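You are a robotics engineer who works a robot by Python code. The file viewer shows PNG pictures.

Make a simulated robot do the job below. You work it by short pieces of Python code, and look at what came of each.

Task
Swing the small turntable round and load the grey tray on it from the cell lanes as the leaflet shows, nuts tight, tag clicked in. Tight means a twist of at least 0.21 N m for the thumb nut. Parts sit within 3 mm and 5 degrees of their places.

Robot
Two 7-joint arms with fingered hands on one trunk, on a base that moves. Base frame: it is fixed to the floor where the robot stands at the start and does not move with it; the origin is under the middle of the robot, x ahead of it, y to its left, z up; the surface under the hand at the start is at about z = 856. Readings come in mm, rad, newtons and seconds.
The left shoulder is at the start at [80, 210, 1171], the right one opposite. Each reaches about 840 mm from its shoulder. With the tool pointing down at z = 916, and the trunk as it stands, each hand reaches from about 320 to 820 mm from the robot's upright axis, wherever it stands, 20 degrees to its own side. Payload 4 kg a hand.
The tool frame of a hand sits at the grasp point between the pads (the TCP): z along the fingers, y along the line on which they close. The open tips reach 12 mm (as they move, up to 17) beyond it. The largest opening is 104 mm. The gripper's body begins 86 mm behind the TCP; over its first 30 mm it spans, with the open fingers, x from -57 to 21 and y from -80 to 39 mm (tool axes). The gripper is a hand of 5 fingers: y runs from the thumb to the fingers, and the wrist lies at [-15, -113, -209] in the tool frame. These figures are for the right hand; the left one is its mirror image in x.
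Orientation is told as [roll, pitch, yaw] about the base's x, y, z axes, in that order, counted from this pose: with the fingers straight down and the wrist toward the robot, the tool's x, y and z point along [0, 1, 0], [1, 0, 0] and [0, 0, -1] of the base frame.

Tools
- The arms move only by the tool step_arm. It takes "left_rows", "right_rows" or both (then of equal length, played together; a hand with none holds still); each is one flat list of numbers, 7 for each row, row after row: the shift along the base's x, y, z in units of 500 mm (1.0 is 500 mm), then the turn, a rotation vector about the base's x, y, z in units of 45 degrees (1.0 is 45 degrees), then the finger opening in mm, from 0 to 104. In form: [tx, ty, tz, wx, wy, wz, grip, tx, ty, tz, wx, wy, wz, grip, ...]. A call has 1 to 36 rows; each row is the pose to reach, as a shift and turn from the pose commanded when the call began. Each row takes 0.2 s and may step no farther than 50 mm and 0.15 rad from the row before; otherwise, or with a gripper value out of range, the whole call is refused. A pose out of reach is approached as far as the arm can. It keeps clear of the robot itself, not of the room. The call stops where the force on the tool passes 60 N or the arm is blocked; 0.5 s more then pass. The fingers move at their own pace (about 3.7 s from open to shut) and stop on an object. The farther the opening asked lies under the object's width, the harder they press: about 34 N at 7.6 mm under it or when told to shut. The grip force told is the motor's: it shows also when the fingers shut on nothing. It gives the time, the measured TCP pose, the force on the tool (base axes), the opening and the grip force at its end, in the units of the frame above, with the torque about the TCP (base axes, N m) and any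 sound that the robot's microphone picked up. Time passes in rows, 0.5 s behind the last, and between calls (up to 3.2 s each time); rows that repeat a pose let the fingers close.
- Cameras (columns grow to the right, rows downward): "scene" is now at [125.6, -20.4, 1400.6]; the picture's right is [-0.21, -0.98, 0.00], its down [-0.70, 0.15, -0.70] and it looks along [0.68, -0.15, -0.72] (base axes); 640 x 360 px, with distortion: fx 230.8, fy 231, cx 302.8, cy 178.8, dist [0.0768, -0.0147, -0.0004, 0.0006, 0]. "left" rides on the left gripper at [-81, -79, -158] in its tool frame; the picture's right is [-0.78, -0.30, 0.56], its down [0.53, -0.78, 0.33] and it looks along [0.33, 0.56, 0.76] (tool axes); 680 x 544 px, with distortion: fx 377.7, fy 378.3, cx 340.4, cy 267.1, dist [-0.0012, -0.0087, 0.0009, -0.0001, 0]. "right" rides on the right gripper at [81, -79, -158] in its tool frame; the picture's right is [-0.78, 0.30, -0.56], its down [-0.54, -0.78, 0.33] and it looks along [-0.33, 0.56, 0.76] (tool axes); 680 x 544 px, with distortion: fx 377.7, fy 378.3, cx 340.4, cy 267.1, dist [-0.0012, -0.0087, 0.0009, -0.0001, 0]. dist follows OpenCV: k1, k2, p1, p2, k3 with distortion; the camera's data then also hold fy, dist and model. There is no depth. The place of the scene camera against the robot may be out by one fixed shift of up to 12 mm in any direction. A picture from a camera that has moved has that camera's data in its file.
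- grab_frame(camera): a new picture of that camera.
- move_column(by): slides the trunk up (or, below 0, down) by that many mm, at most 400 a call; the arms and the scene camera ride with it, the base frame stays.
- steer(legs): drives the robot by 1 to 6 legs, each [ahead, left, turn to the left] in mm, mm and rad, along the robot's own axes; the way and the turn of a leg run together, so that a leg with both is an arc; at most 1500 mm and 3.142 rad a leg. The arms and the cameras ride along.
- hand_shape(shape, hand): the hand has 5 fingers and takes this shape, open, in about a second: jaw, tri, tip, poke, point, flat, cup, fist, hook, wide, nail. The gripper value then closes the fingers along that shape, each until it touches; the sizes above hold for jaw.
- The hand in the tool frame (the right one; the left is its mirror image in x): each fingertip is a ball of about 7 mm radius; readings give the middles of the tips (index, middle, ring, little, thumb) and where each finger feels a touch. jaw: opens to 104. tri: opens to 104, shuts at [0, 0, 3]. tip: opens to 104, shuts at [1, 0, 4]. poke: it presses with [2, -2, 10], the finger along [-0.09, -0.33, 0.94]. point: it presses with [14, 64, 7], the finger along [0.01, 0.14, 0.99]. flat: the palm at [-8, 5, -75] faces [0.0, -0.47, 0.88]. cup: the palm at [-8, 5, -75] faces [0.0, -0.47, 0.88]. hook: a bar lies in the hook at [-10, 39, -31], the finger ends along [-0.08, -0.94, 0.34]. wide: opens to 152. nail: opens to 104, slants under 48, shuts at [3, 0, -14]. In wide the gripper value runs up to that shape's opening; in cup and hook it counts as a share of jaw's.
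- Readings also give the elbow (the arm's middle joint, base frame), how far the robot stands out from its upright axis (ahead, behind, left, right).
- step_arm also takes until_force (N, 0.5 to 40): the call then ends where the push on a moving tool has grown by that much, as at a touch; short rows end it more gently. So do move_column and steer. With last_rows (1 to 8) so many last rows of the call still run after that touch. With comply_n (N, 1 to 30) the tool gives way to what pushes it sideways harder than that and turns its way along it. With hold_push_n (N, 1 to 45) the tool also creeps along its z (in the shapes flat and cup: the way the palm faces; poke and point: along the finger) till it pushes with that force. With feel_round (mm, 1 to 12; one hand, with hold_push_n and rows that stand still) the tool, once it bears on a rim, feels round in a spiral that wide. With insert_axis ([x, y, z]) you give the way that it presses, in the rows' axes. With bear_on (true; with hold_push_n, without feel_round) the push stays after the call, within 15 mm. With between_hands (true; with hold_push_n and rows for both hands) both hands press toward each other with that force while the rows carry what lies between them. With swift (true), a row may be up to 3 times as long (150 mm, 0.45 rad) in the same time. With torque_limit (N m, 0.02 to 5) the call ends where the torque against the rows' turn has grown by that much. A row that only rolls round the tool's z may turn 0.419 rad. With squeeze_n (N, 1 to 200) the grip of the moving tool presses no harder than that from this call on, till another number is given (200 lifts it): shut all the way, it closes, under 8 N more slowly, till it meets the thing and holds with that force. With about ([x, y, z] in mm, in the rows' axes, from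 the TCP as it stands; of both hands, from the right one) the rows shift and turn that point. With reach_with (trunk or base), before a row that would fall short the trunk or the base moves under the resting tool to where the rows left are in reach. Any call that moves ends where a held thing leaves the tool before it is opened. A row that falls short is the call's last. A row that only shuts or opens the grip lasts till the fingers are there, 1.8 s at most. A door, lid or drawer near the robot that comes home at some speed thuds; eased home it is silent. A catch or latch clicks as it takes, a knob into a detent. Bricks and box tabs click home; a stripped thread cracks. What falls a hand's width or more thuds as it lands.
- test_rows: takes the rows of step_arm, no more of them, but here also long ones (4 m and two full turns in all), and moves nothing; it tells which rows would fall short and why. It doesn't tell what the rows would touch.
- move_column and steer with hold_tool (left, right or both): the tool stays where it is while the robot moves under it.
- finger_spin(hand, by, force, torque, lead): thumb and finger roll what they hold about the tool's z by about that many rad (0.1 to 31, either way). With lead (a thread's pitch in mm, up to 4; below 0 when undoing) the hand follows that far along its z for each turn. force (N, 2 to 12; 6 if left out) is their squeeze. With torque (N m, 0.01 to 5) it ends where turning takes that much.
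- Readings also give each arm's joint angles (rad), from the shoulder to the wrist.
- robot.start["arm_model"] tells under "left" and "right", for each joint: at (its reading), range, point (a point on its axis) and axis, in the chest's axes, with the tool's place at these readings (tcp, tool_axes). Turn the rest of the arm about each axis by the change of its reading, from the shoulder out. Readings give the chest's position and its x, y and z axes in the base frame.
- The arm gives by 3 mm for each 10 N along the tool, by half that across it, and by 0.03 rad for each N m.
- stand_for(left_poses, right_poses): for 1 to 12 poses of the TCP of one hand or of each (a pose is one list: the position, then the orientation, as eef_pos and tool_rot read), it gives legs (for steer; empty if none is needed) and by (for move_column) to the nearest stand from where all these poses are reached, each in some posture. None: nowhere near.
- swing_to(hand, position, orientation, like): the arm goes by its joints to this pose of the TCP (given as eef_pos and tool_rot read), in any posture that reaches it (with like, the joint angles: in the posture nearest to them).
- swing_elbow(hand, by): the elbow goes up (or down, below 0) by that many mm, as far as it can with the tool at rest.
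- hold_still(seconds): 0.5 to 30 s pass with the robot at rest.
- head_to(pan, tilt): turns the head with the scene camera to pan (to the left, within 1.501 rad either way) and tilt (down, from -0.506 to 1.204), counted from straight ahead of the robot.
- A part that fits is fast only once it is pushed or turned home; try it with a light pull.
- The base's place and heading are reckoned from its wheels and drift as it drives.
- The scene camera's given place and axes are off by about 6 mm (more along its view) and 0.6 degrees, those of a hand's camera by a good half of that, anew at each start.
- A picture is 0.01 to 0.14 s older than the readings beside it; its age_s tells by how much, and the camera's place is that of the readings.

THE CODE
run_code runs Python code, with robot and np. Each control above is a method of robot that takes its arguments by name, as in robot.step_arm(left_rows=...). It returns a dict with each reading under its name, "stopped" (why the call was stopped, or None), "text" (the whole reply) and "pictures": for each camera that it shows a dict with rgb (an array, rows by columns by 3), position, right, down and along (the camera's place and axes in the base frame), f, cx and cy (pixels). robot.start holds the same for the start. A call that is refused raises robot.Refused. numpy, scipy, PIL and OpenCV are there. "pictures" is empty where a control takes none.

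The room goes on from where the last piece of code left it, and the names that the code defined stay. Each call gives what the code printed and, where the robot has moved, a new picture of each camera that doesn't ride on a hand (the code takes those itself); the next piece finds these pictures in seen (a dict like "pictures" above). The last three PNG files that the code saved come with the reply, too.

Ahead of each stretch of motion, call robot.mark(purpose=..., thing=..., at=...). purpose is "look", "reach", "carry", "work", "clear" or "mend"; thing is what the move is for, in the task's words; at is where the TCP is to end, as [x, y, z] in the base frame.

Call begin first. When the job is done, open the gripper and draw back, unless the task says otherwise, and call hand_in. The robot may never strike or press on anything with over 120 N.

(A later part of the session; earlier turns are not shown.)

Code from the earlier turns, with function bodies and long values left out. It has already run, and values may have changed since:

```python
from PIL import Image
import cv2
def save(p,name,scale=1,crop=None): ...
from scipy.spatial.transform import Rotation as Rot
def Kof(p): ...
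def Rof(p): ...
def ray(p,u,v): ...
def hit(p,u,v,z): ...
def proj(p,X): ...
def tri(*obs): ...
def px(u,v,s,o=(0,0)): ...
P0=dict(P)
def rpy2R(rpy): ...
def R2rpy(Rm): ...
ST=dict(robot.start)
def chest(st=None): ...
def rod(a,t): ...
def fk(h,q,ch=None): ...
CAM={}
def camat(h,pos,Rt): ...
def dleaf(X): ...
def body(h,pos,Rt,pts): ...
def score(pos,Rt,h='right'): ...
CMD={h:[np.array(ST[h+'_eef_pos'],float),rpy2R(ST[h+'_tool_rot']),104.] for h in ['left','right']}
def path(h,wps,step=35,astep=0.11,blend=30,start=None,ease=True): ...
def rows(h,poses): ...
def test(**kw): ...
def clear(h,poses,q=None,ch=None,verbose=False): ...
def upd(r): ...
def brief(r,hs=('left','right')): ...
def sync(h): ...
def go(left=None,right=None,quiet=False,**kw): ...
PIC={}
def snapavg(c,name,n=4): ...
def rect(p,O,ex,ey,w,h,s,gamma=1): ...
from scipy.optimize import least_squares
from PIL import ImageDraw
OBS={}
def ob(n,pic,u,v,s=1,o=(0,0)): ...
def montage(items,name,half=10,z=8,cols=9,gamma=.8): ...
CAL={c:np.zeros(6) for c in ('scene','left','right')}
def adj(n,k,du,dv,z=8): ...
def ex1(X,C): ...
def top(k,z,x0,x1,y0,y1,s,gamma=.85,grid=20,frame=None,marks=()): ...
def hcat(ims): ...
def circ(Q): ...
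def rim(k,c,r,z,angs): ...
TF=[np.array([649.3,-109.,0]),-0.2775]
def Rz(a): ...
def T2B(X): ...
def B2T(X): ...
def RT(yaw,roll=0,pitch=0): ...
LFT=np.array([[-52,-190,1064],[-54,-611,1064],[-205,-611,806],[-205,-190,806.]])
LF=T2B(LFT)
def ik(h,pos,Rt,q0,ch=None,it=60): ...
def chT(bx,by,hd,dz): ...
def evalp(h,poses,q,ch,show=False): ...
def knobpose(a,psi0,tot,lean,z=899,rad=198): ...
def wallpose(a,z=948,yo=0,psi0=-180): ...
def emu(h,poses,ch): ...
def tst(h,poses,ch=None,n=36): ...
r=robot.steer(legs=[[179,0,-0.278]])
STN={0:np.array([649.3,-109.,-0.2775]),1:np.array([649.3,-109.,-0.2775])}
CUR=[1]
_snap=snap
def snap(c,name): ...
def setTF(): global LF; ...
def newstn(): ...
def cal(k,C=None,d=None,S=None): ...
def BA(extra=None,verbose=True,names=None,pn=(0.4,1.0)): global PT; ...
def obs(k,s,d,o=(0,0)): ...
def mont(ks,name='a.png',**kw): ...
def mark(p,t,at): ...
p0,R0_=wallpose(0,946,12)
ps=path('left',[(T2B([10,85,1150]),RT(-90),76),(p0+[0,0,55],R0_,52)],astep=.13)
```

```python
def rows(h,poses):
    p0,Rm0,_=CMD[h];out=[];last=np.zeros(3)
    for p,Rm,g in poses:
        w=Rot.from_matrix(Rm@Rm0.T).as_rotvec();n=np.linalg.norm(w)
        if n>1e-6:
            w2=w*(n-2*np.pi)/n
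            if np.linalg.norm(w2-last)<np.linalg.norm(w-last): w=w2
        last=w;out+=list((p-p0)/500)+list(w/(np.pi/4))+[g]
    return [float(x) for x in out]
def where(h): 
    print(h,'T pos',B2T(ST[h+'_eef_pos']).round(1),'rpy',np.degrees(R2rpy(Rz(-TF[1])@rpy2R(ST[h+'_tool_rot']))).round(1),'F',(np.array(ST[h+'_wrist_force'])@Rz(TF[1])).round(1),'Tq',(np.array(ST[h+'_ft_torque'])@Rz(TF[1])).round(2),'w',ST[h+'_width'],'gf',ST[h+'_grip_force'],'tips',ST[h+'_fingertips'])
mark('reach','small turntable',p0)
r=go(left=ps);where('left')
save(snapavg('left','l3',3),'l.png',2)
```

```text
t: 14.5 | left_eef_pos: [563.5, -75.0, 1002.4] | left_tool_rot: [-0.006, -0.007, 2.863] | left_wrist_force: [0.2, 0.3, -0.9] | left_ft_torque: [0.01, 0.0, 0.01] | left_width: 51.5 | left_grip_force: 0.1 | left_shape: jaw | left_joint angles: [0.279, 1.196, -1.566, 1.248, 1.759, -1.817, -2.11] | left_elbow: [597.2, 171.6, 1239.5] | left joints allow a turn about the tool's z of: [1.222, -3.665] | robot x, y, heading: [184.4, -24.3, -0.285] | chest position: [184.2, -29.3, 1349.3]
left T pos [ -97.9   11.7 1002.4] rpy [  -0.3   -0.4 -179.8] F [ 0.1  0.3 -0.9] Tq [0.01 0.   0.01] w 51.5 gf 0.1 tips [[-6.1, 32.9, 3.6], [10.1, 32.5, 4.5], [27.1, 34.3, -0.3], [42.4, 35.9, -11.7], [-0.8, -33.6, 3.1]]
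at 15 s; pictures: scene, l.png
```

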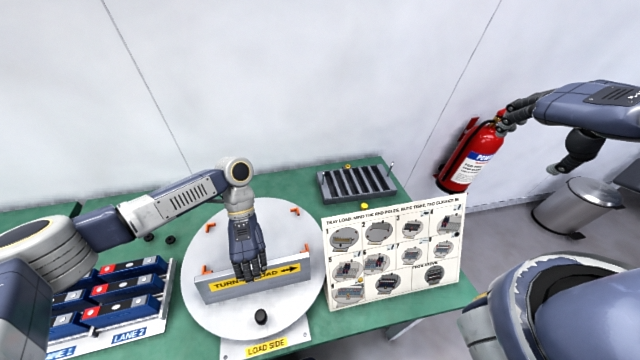

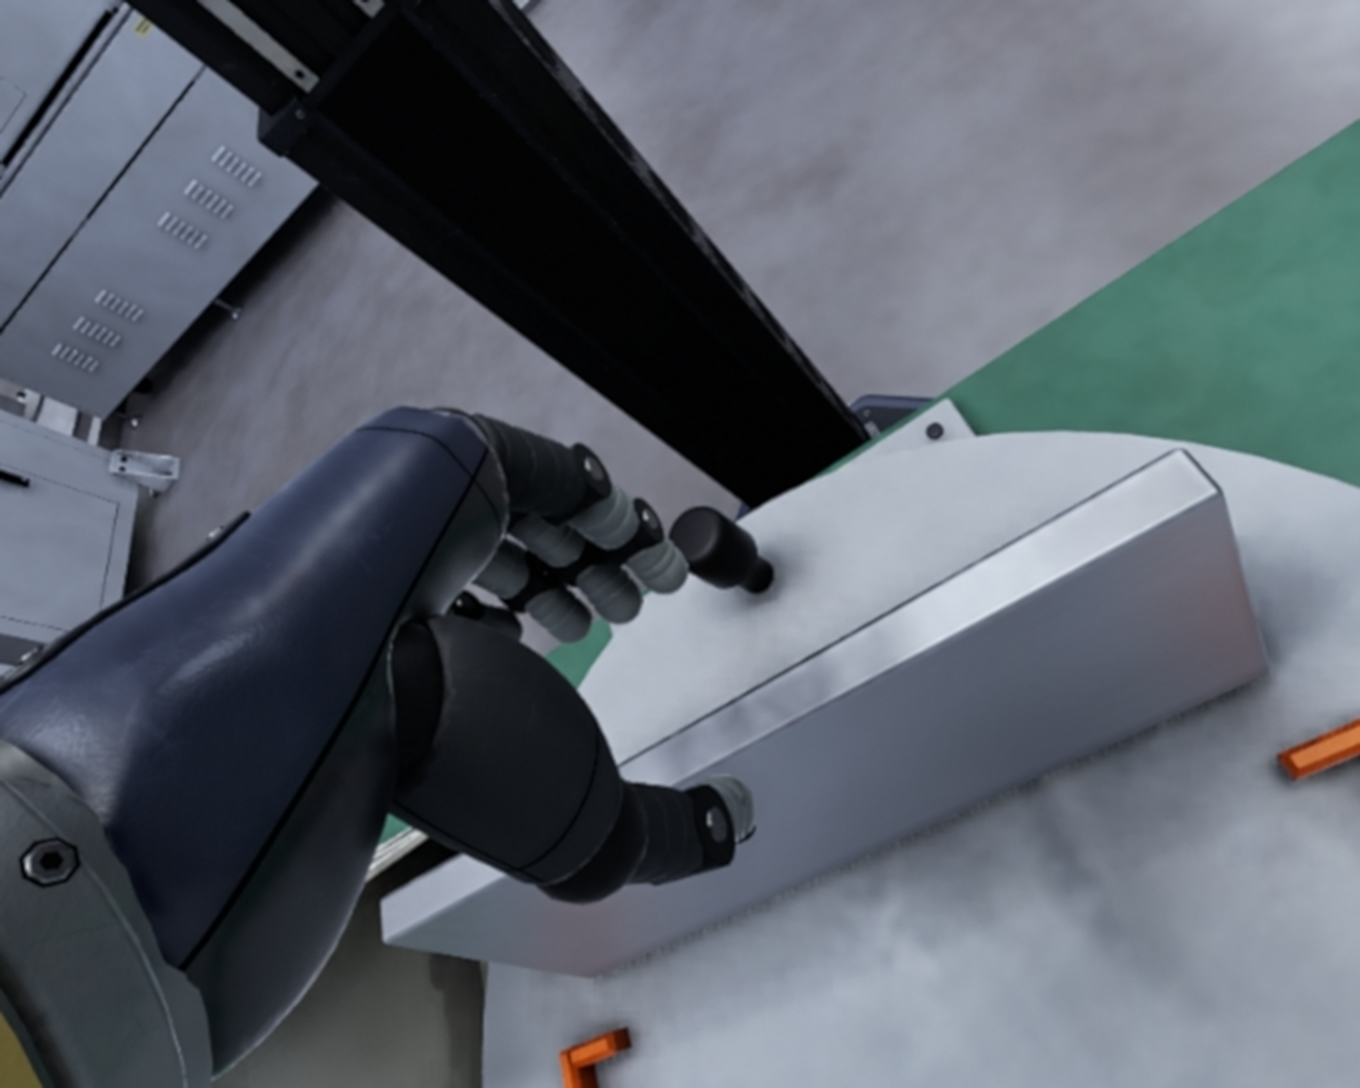

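```python
obs('l3',2,dict(wTLf=(1182,448),wTLb=(1221,490),wTRf=(381,899),wTRb=(385,943),scrL=(935,430),knob=(693,535)))
obs('l0',2,dict(wTLb=(1168,535)));obs('s2',3,dict(wTLb=(582,830),wTRb=(928,758),scrL=(677,1073),knob=(781,950),scrR=(915,1003)));obs('s1',3,dict(scrL=(744,721),scrR=(972,734)));ob('knob','s1',314,205,12,(260,190))
montage([(n,k,OBS[n][k]) for n in ('wTLf','wTLb','wTRf','wTRb','scrL','scrR','knob') for k in OBS[n]],'a.png')
BA(ex1)
for k in ('s0','l0','r0','s2','l2','l3'):
    Q=rim(k,(0,0),230,PT['wBRf'][2],np.arange(-110,170,2));print(k,len(Q),circ(Q) if len(Q)>5 else None)
```

```text
l0 17 rms 0.42 [-0.6  0.9 -0.3 -1.1 -1.4  0.6] [('wTLb', array([1.8, 0.2]))]
l2 7 rms 0.23 [ 0.  -0.2  0.2  0.5 -0.1 -0.2] []
l3 6 rms 0.46 [ 2.  -1.2 -0.2  0.9  0.8 -0.6] []
r0 8 rms 0.5 [-0.3  0.2  0.1 -0.2 -0.3  0.1] []
r1 6 rms 0.53 [ 0.1 -0.5 -0.   0.7 -0.2  0.4] [('stud1', array([-1.3, -0.1]))]
r2 6 rms 0.29 [ 0.3  0.3  0.  -0.4  0.7 -0.2] []
s0 20 rms 0.27 [-0.1  0.1 -0.2 -0.2 -0.5 -0.1] []
s1 15 rms 0.26 [-0.  -0.1  0.1  0.1 -0.2  0.3] []
s2 32 rms 0.37 [ 0.4 -0.   0.1  0.1  0.6 -0.5] []
{'scene': array([  5.1,  18.1, -11.3, -13.9,   4.5,   2.7]), 'left': array([ 3. , -2.2, -5.8,  1.5, -3.3,  0.9]), 'right': array([ 0.3, -0.3,  6.1,  2.9,  1.6,  6.5])} {0: array([ 649.3  , -109.   ,   -0.278]), 1: array([ 653.433, -115.782,   -0.282])}
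lfTL [ -52.3 -190.3 1065.8]; lfBL [-203.7 -190.1  803.7]; oFL [136.8 160.4 868.3]; oFR [ 135.2 -163.7  868.4]; nut2 [142.2 299.4 816.5]; nut1 [170.9 373.7 816.3]; wTRf [-101.7 -150.6  967.4]; wTRb [ -87.6 -150.6  966.9]; wBRf [-121.9 -150.   858.3]; wTLf [-100.7  147.1  966.9]; wBLf [-120.9  147.3  858.3]; laneFR [-145.2  267.2  810.6]; c4r [-83.7 408.1 902. ]; c4g [-84.6 302.  902.8]; c4m [-84.9 353.5 901.4]; c5r [-28.9 407.3 903. ]; c5g [-30.3 300.9 904. ]; c5m [-30.7 352.6 902.6]; c6r [ 26.6 407.4 902.7]; c6g [ 26.1 301.8 902.9]; c6m [ 26.2 353.9 900.3]; lfTR [ -54.1 -609.7 1064.2]; lfBR [-204.5 -610.8  805. ]; stud1 [ 254.1 -297.6  920.5]; stud2 [ 241.2 -589.8  920.5]; sock [ 352.4 -447.4  826.5]; tag [ 125.2 -435.5  818.2]; tabFR [ 410.4 -648.6  797.8]; oNL [-36.7 160.8 860.6]; wTLb [-86.4 146.9 968.2]; scrL [-241.   102.9  814.7]; knob [-198.    -2.1  916.5]; scrR [-239.9 -105.1  807.8]
s0 87 (array([-1.7  , -0.029]), np.float64(229.49042977607678), np.float64(0.6452211515359432))
l0 72 (array([-1.671,  0.196]), np.float64(228.49153235583864), np.float64(0.17474594360061504))
r0 76 (array([-1.042, -1.039]), np.float64(229.206839395681), np.float64(0.1618684493821792))
s2 91 (array([-0.961, -0.068]), np.float64(229.1750218896187), np.float64(0.3397745277714193))
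l2 54 (array([0.154, 0.889]), np.float64(228.28921495577057), np.float64(0.1501368203790231))
l3 16 (array([-153.077,  144.178]), np.float64(42.08683711291852), np.float64(16.859147046695032))
at 15 s; pictures: a.png
```

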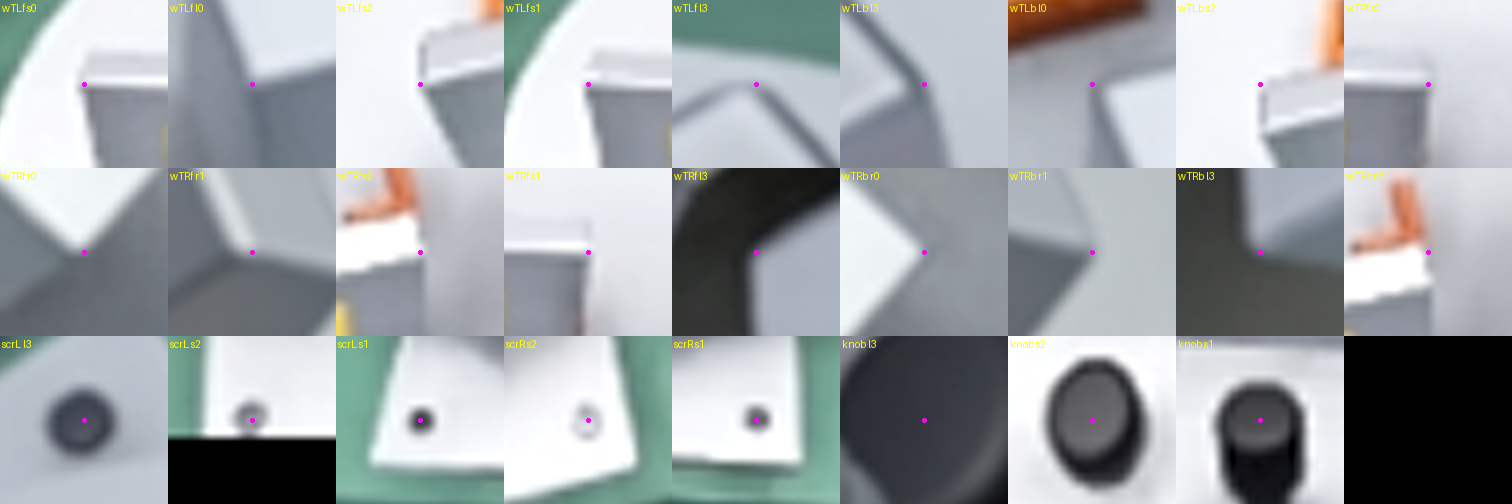

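```python
BA(ex1,pn=(1.5,2.5))
def toolcam(h,e=None):
    e=CAL[h] if e is None else e;q=dict(P0[h]);U,_,Vt=np.linalg.svd(CAM[h][1]);M=U@Vt;q['position']=CAM[h][0]+M@e[:3];M=M@cv2.Rodrigues(e[3:]/1000)[0];q['right'],q['down'],q['along']=M.T;return q
def tipsim(k,tips,crop,s=6):
    h=PIC[k]['cam'];im=Image.fromarray((255*(PIC[k]['rgb']/255.)**.7).astype(np.uint8)).crop(crop);im=im.resize((im.width*s,im.height*s),Image.LANCZOS);dr=ImageDraw.Draw(im)
    for e,col in ((np.zeros(6),(255,255,0)),(CAL[h],(255,0,255))):
        c=toolcam(h,e)
        for t in np.array(tips):
            d=t-c['position'];d/=np.linalg.norm(d);a=np.cross(d,[0,0,1]);a/=np.linalg.norm(a);b=np.cross(d,a);th=np.linspace(0,2*np.pi,40)
            uv=(proj(c,t+7*(np.outer(np.cos(th),a)+np.outer(np.sin(th),b)))-crop[:2]+.5)*s-.5;dr.line([tuple(x) for x in uv],fill=col)
    return im
hcat([tipsim('l3',ST['left_fingertips'],(240,230,400,450)),tipsim('r2',ST['right_fingertips'],(260,230,420,450))]).save('a.png')
for k in PIC:
    if k[0]!='s': p=PIC[k];print(k,p['Rt'].T@(p['position']-p['tcp']),Rot.from_matrix(CAM[p['cam']][1].T@p['Rt'].T@Rof(p)).as_rotvec()*1000)
```

```text
l0 17 rms 0.18 [-0.1  0.3 -1.1 -0.6 -0.7  1.3] []
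l2 7 rms 0.18 [ 0.4 -0.5  0.6  0.8 -0.1 -1.1] []
l3 6 rms 0.37 [ 1.4 -0.6 -0.4  0.2  0.5 -0.5] []
r0 8 rms 0.29 [-0.9 -0.   1.  -1.1 -0.1  0.8] []
r1 6 rms 0.37 [ 0.1 -0.8  0.6  1.3 -0.2 -0.3] []
r2 6 rms 0.13 [ 1.1  0.6 -0.5  0.6  1.4  0.8] []
s0 20 rms 0.26 [-0.1  0.4 -0.3 -0.5 -0.1 -0.1] []
s1 15 rms 0.25 [-0.1 -0.3  0.1 -0.5  0.2  0.3] []
s2 32 rms 0.33 [ 0.4  0.3 -0.   0.1  0.6 -0.1] []
{'scene': array([  4.2,  18.6,  -9.8, -12.3,   7. ,   0.9]), 'left': array([ 4. , -1.5, -4.1,  0.9, -1. , -0.7]), 'right': array([ 0.5, -0.4,  5.7,  2. ,  2.9,  3.8])} {0: array([ 649.3  , -109.   ,   -0.278]), 1: array([ 653.899, -115.919,   -0.284])}
lfTL [ -52.4 -190.6 1066.1]; lfBL [-203.6 -190.8  807. ]; oFL [135.2 158.  869. ]; oFR [ 135.2 -165.   869. ]; nut2 [140.3 295.9 817.8]; nut1 [168.3 369.5 817.7]; wTRf [-100.9 -150.9  966. ]; wTRb [ -86.8 -150.9  965.2]; wBRf [-122.  -151.2  859. ]; wTLf [-100.6  145.9  965.8]; wBLf [-121.3  145.   859.1]; laneFR [-145.6  264.1  811.4]; c4r [-85.2 403.4 903.2]; c4g [-85.3 298.9 903.3]; c4m [-85.8 349.9 902.2]; c5r [-30.  403.5 903.3]; c5g [-30.4 298.5 903.3]; c5m [-32.  348.9 903.6]; c6r [ 24.9 403.2 903.3]; c6g [ 24.8 298.6 903.3]; c6m [ 25.  350.6 900.3]; lfTR [ -53.4 -610.4 1065.8]; lfBR [-202.8 -612.8  805.7]; stud1 [ 252.7 -298.6  923. ]; stud2 [ 243.1 -591.   921.4]; sock [ 351.1 -447.9  829.7]; tag [ 124.6 -436.5  821.1]; tabFR [ 411.  -650.   800.2]; oNL [-37.2 158.3 860.6]; wTLb [-86.3 145.9 967.6]; scrL [-240.3  102.3  812.6]; knob [-197.4   -2.8  914.3]; scrR [-239.3 -107.   809.1]
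l0 [ -81.621  -79.018 -158.382] [ 0. -0. -0.]
r0 [  80.777  -78.959 -158.88 ] [-0.  0.  0.]
r1 [  80.824  -79.819 -159.791] [ 0.599 -1.439  2.395]
l1 [ -81.103  -79.218 -158.844] [-1.134 -0.442 -0.197]
l2 [ -80.619  -80.137 -156.884] [ 1.71  -2.701  0.728]
r2 [  80.416  -78.172 -157.709] [ 1.66  -2.021  1.831]
l3 [ -80.831  -77.757 -159.766] [ 1.119 -1.25   1.291]
at 15 s; pictures: a.png
```

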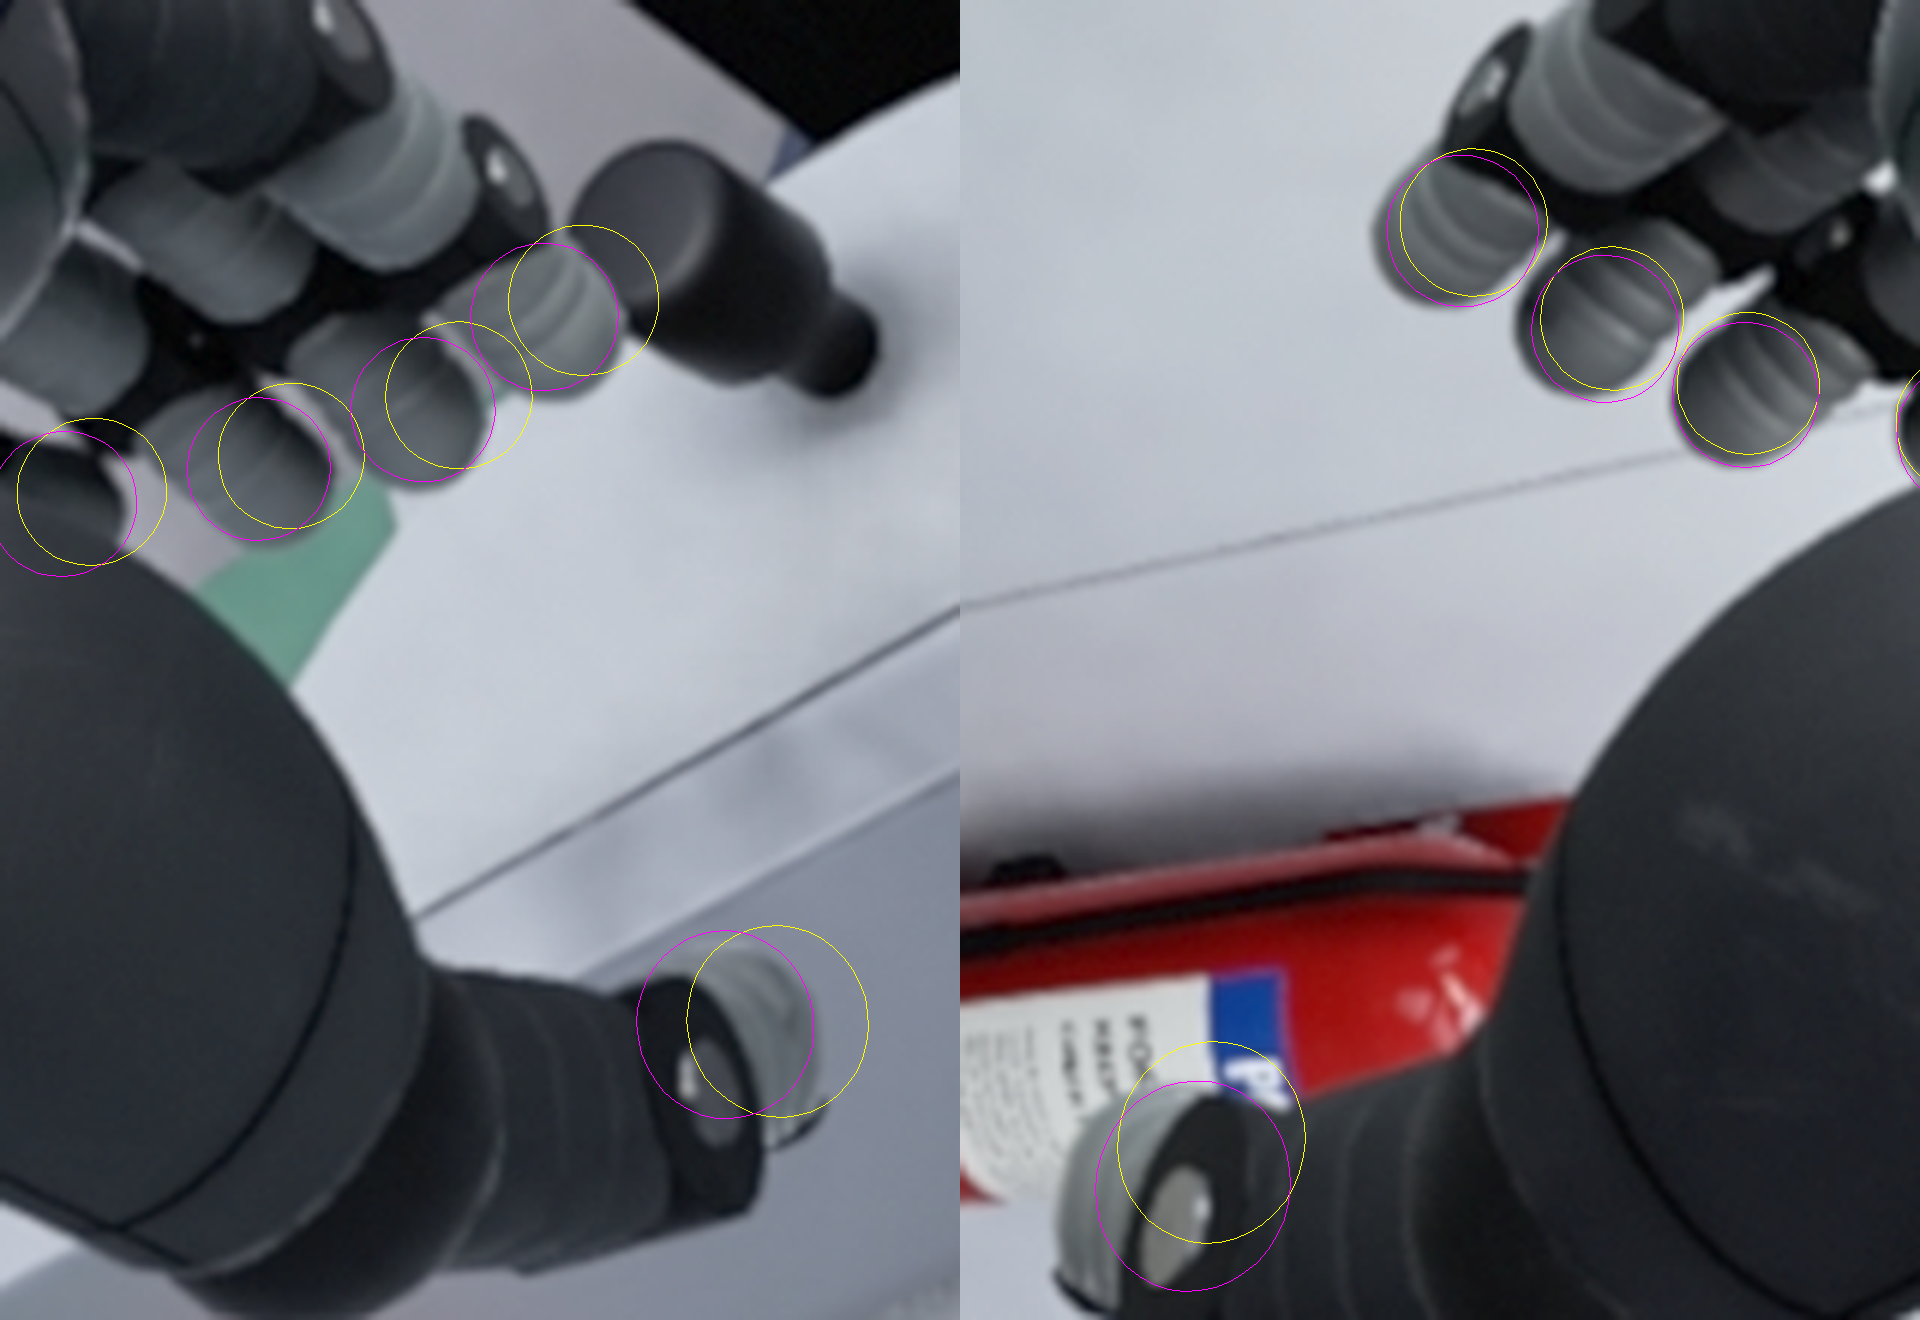

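```python
for k in ('s0','l0','r0','s2','l2'):
    Q=rim(k,(0,0),230,858,np.arange(-110,170,2));print(k,len(Q),circ(Q) if len(Q)>5 else None)
DC=np.array([-1.,-2.,0])
def wallpose(a,z=948,yo=12,psi0=-180):
    return T2B(DC+Rz(np.radians(a))@[-92.6,yo,0]+[0,0,z]),RT(psi0+a)
def hold(h,g,n=1): return [(CMD[h][0].copy(),CMD[h][1].copy(),g)]*n
sync('left')
p0,R0_=wallpose(0)
ps=path('left',[(p0+[0,0,30],R0_,46),(p0,R0_,40)],step=18)
r=go(left=ps+[(p0,R0_,0)]*2,squeeze_n=30);where('left')
```

```text
s0 87 (array([-1.161, -2.172]), np.float64(229.6856213210823), np.float64(0.6814391086394381))
l0 70 (array([-2.335, -1.828]), np.float64(228.09250774023877), np.float64(0.14859699553971117))
r0 76 (array([-1.02 , -2.578]), np.float64(228.6723087594899), np.float64(0.15679379075299676))
s2 92 (array([-0.895, -2.261]), np.float64(229.00533026591285), np.float64(0.37094842780310316))
l2 53 (array([-0.079, -1.201]), np.float64(227.5041850881303), np.float64(0.13706422015815334))
t: 17.5 | left_eef_pos: [567.0, -79.1, 949.7] | left_tool_rot: [0.004, 0.002, 2.847] | left_wrist_force: [-1.2, -0.3, 1.4] | left_mean force: [-1.13, -0.08, 0.98] | left_ft_torque: [0.03, 0.01, -0.19] | left_width: 17.3 | left_grip_force: 30.6 | left_shape: jaw | left_touch: [[-6.7, 13.1, 5.7], [10.8, 12.7, 5.1], [27.1, 11.5, 1.4], [43.2, 9.8, -11.8], [0.0, -12.2, 3.6]] | left_joint angles: [0.237, 1.107, -1.6, 1.129, 1.669, -1.742, -2.222] | left_elbow: [585.8, 160.4, 1214.5] | left joints allow a turn about the tool's z of: [1.222, -5.236] | robot x, y, heading: [184.4, -24.3, -0.285] | chest position: [183.9, -29.5, 1349.3]
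left T pos [-93.7  11.  949.7] rpy [  0.2   0.1 179.4] F [-1.1 -0.6  1.4] Tq [ 0.03  0.02 -0.19] w 17.3 gf 30.6 tips [[-6.7, 17.3, 3.9], [11.4, 17.2, 3.5], [27.3, 17.4, 0.3], [43.4, 13.8, -12.1], [0.0, -16.7, 2.7]]
at 18 s; pictures: scene
```

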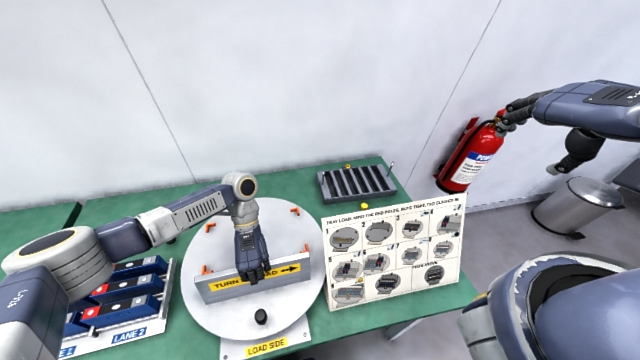

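```python
mark('work','small turntable',wallpose(180)[0])
r=go(left=[(*wallpose(a),0) for a in np.arange(2.5,20.1,2.5)],until_force=22);where('left')
```

```text
t: 19.6 | left_eef_pos: [557.1, -111.5, 948.0] | left_tool_rot: [0.003, 0.001, -3.086] | left_wrist_force: [-3.8, 0.1, 2.0] | left_ft_torque: [0.0, 0.02, -0.17] | left_width: 16.7 | left_grip_force: 29.7 | left_shape: jaw | left_touch: [[-6.2, 13.2, 5.1], [10.1, 12.0, 4.6], [26.8, 10.6, 0.9], [43.2, 9.3, -11.4], [-1.2, -11.6, 3.2]] | left_joint angles: [0.258, 1.065, -1.541, 1.14, 1.703, -1.607, -1.93] | left_elbow: [579.3, 168.3, 1203.3] | left joints allow a turn about the tool's z of: [1.571, -4.887] | robot x, y, heading: [184.3, -24.3, -0.285] | chest position: [184.1, -28.7, 1348.7]
left T pos [-94.2 -22.9 948. ] rpy [   0.2    0.1 -160.5] F [-3.7 -1.   2. ] Tq [-0.01  0.02 -0.17] w 16.7 gf 29.7 tips [[-6.2, 16.3, 4.2], [9.5, 16.9, 3.4], [26.9, 15.7, 0.7], [42.9, 12.8, -12.3], [-1.4, -17.3, 2.1]]
at 20 s; pictures: scene
```

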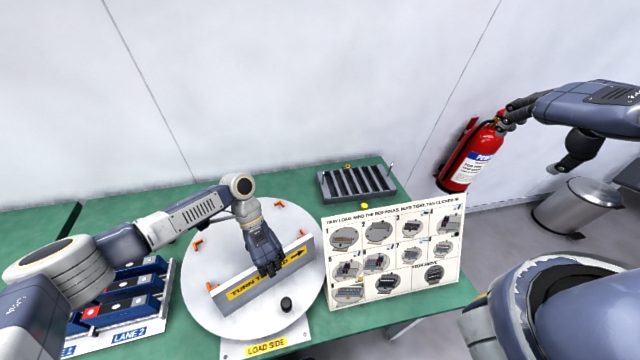

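```python
A=20+np.cumsum([2,4]+[6]*23+[4,2])
r=go(left=[(*wallpose(a),0) for a in A]);where('left')
save(snapavg('left','l4',3),'l.png',2)
```

```text
t: 25.3 | left_eef_pos: [729.6, -168.0, 948.6] | left_tool_rot: [0.004, 0.005, -0.465] | left_wrist_force: [-4.2, -0.5, 1.5] | left_ft_torque: [-0.04, 0.01, -0.01] | left_width: 15.4 | left_grip_force: 29.9 | left_shape: jaw | left_touch: [[-6.0, 11.5, 5.3], [11.5, 10.4, 4.6], [26.7, 9.6, 0.7], [42.0, 6.7, -11.2], [-1.0, -13.2, 4.2]] | left_joint angles: [0.33, 0.871, -1.389, 1.318, 0.374, -1.094, 0.874] | left_elbow: [543.1, 180.1, 1154.6] | left joints allow a turn about the tool's z of: [1.92, -1.745] | robot x, y, heading: [184.4, -24.3, -0.285] | chest position: [182.7, -28.8, 1350.3]
left T pos [ 87.3 -28.8 948.6] rpy [  0.2   0.3 -10.4] F [-3.9 -1.7  1.5] Tq [-0.04 -0.   -0.01] w 15.4 gf 29.9 tips [[-6.2, 16.3, 4.2], [11.3, 15.1, 4.3], [26.3, 15.5, 0.5], [41.1, 12.6, -11.4], [-0.8, -17.2, 2.5]]
at 25 s; pictures: scene, l.png
```

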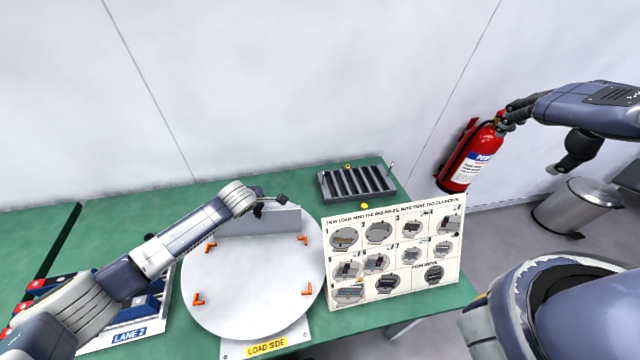

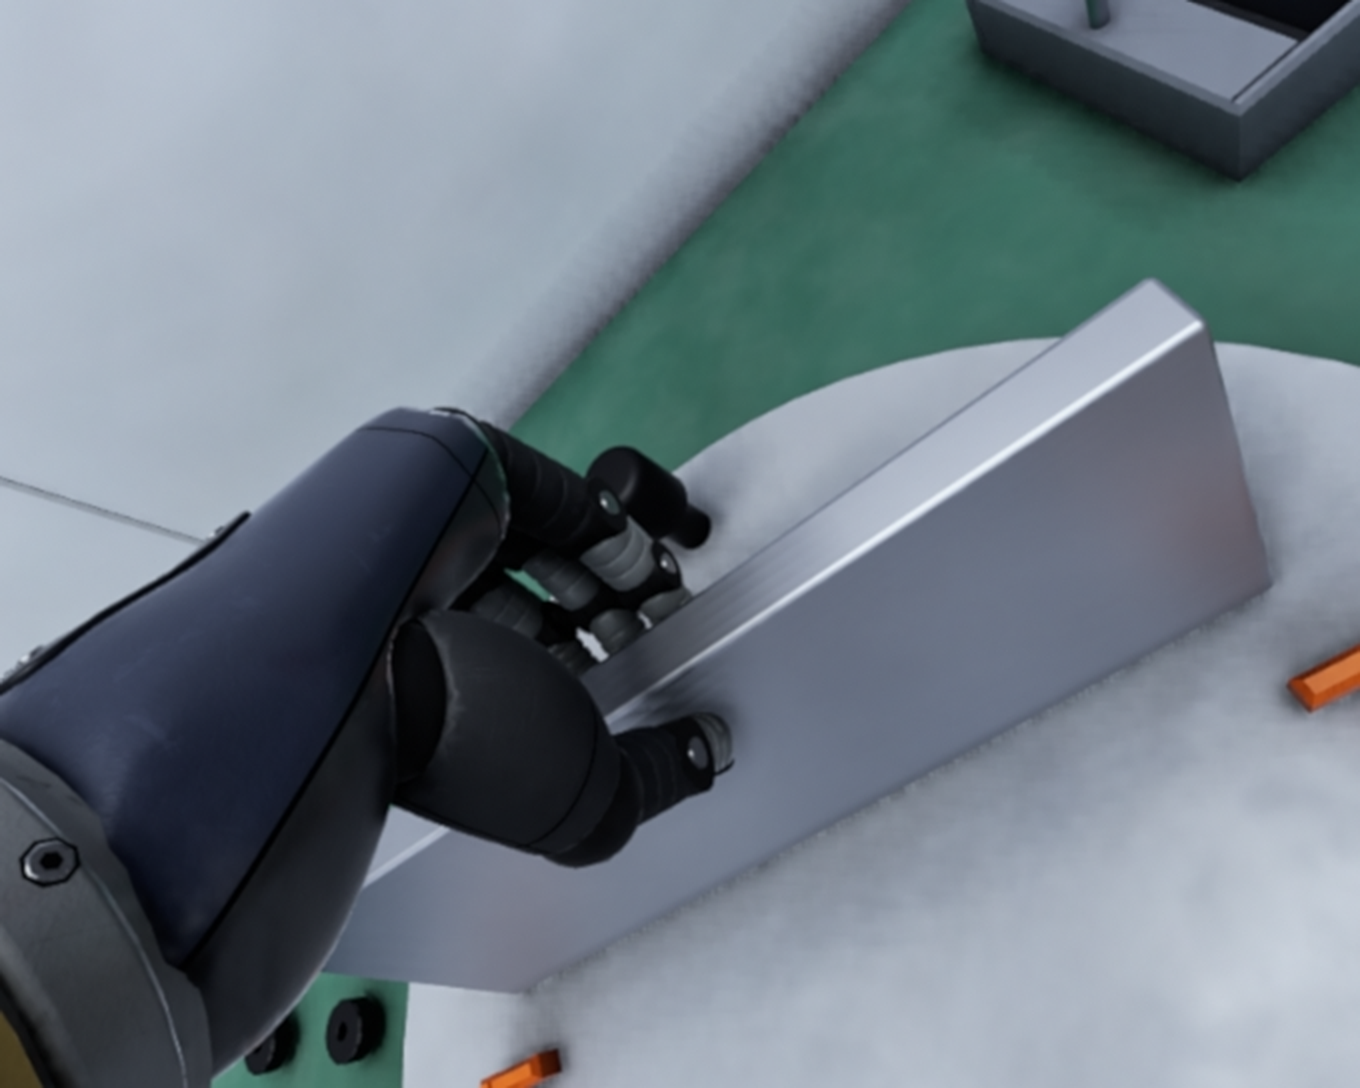

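```python
c=cal('l4')
a=hit(c,*px(1274,582,2),858);b=hit(c,*px(525,992,2),858);print(a,b,'angle',180+np.degrees(np.arctan2(-(b-a)[0],(b-a)[1])))
c3=cal('l3');a=hit(c3,*px(1271,671,2),858);b=hit(c3,*px(592,977,2),858);print(a,b,'start',np.degrees(np.arctan2(-(a-b)[0],(a-b)[1])))
print(hit(c,*px(1152,277,2),966),hit(c,*px(1205,321,2),966))
r=go(left=[(*wallpose(a),0) for a in np.arange(171.5,182.1,1.5)],until_force=7);where('left')
```

```text
[  38.892 -159.265  858.   ] [ 78.496 129.569 858.   ] angle 172.1925374498346
[-64.606 146.103 858.   ] [ -64.981 -149.531  858.   ] start -0.07276636218097973
[  73.194 -163.32   966.   ] [  59.504 -161.42   966.   ]
STOPPED stopped in row 8 (left hand): the force on the tool changed by as much as was asked; the commanded pose now lies on the row's line, as far along as the tool got
t: 27.6 | left_eef_pos: [736.5, -158.3, 948.1] | left_tool_rot: [0.0, 0.011, -0.29] | left_wrist_force: [-1.5, -2.8, 1.6] | left_ft_torque: [0.05, 0.0, -0.14] | left_width: 14.8 | left_grip_force: 30.3 | left_shape: jaw | left_touch: [[-5.8, 11.5, 5.2], [11.3, 11.0, 4.7], [28.3, 10.2, 2.4], [42.5, 8.2, -12.2], [-0.1, -13.0, 4.2]] | left_joint angles: [0.3, 0.85, -1.344, 1.309, 0.288, -1.196, 1.026] | left_elbow: [539.4, 177.2, 1147.6] | left joints allow a turn about the tool's z of: [2.094, -1.571] | robot x, y, heading: [184.4, -24.3, -0.283] | chest position: [183.2, -29.1, 1350.3] | heard: click | stopped in row 8 (left hand): the force on the tool changed by as much as was asked; the commanded pose now lies on the row's line, as far along as the tool got
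left T pos [ 91.2 -17.5 948.1] rpy [ 0.   0.6 -0.3] F [-0.7 -3.1  1.6] Tq [ 0.05  0.01 -0.14] w 14.8 gf 30.3 tips [[-6.4, 15.0, 3.9], [11.3, 15.1, 4.3], [28.3, 15.1, 0.8], [41.1, 11.6, -13.0], [-0.1, -18.7, 3.2]]
at 28 s; pictures: scene
```

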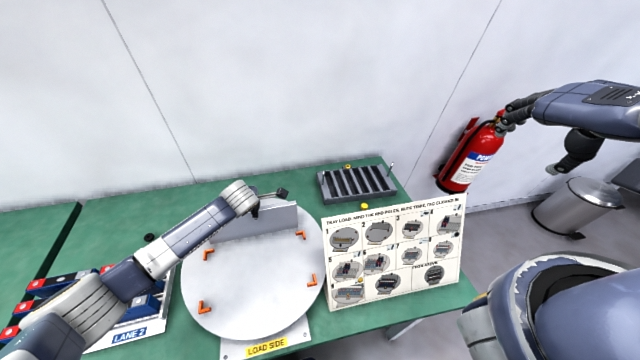

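```python
snapavg('left','l5',3);snapavg('scene','s5',4)
save(PIC['l5'],'l.png',2)
hcat([top('r2',836,60,400,-640,-250,2.4),top('l5',836,60,400,-640,-250,2.4)]).save('a.png')
top('s5',866,-240,240,-240,240,2).save('b.png')
```

```text
at 28 s; pictures: l.png, a.png, b.png
```

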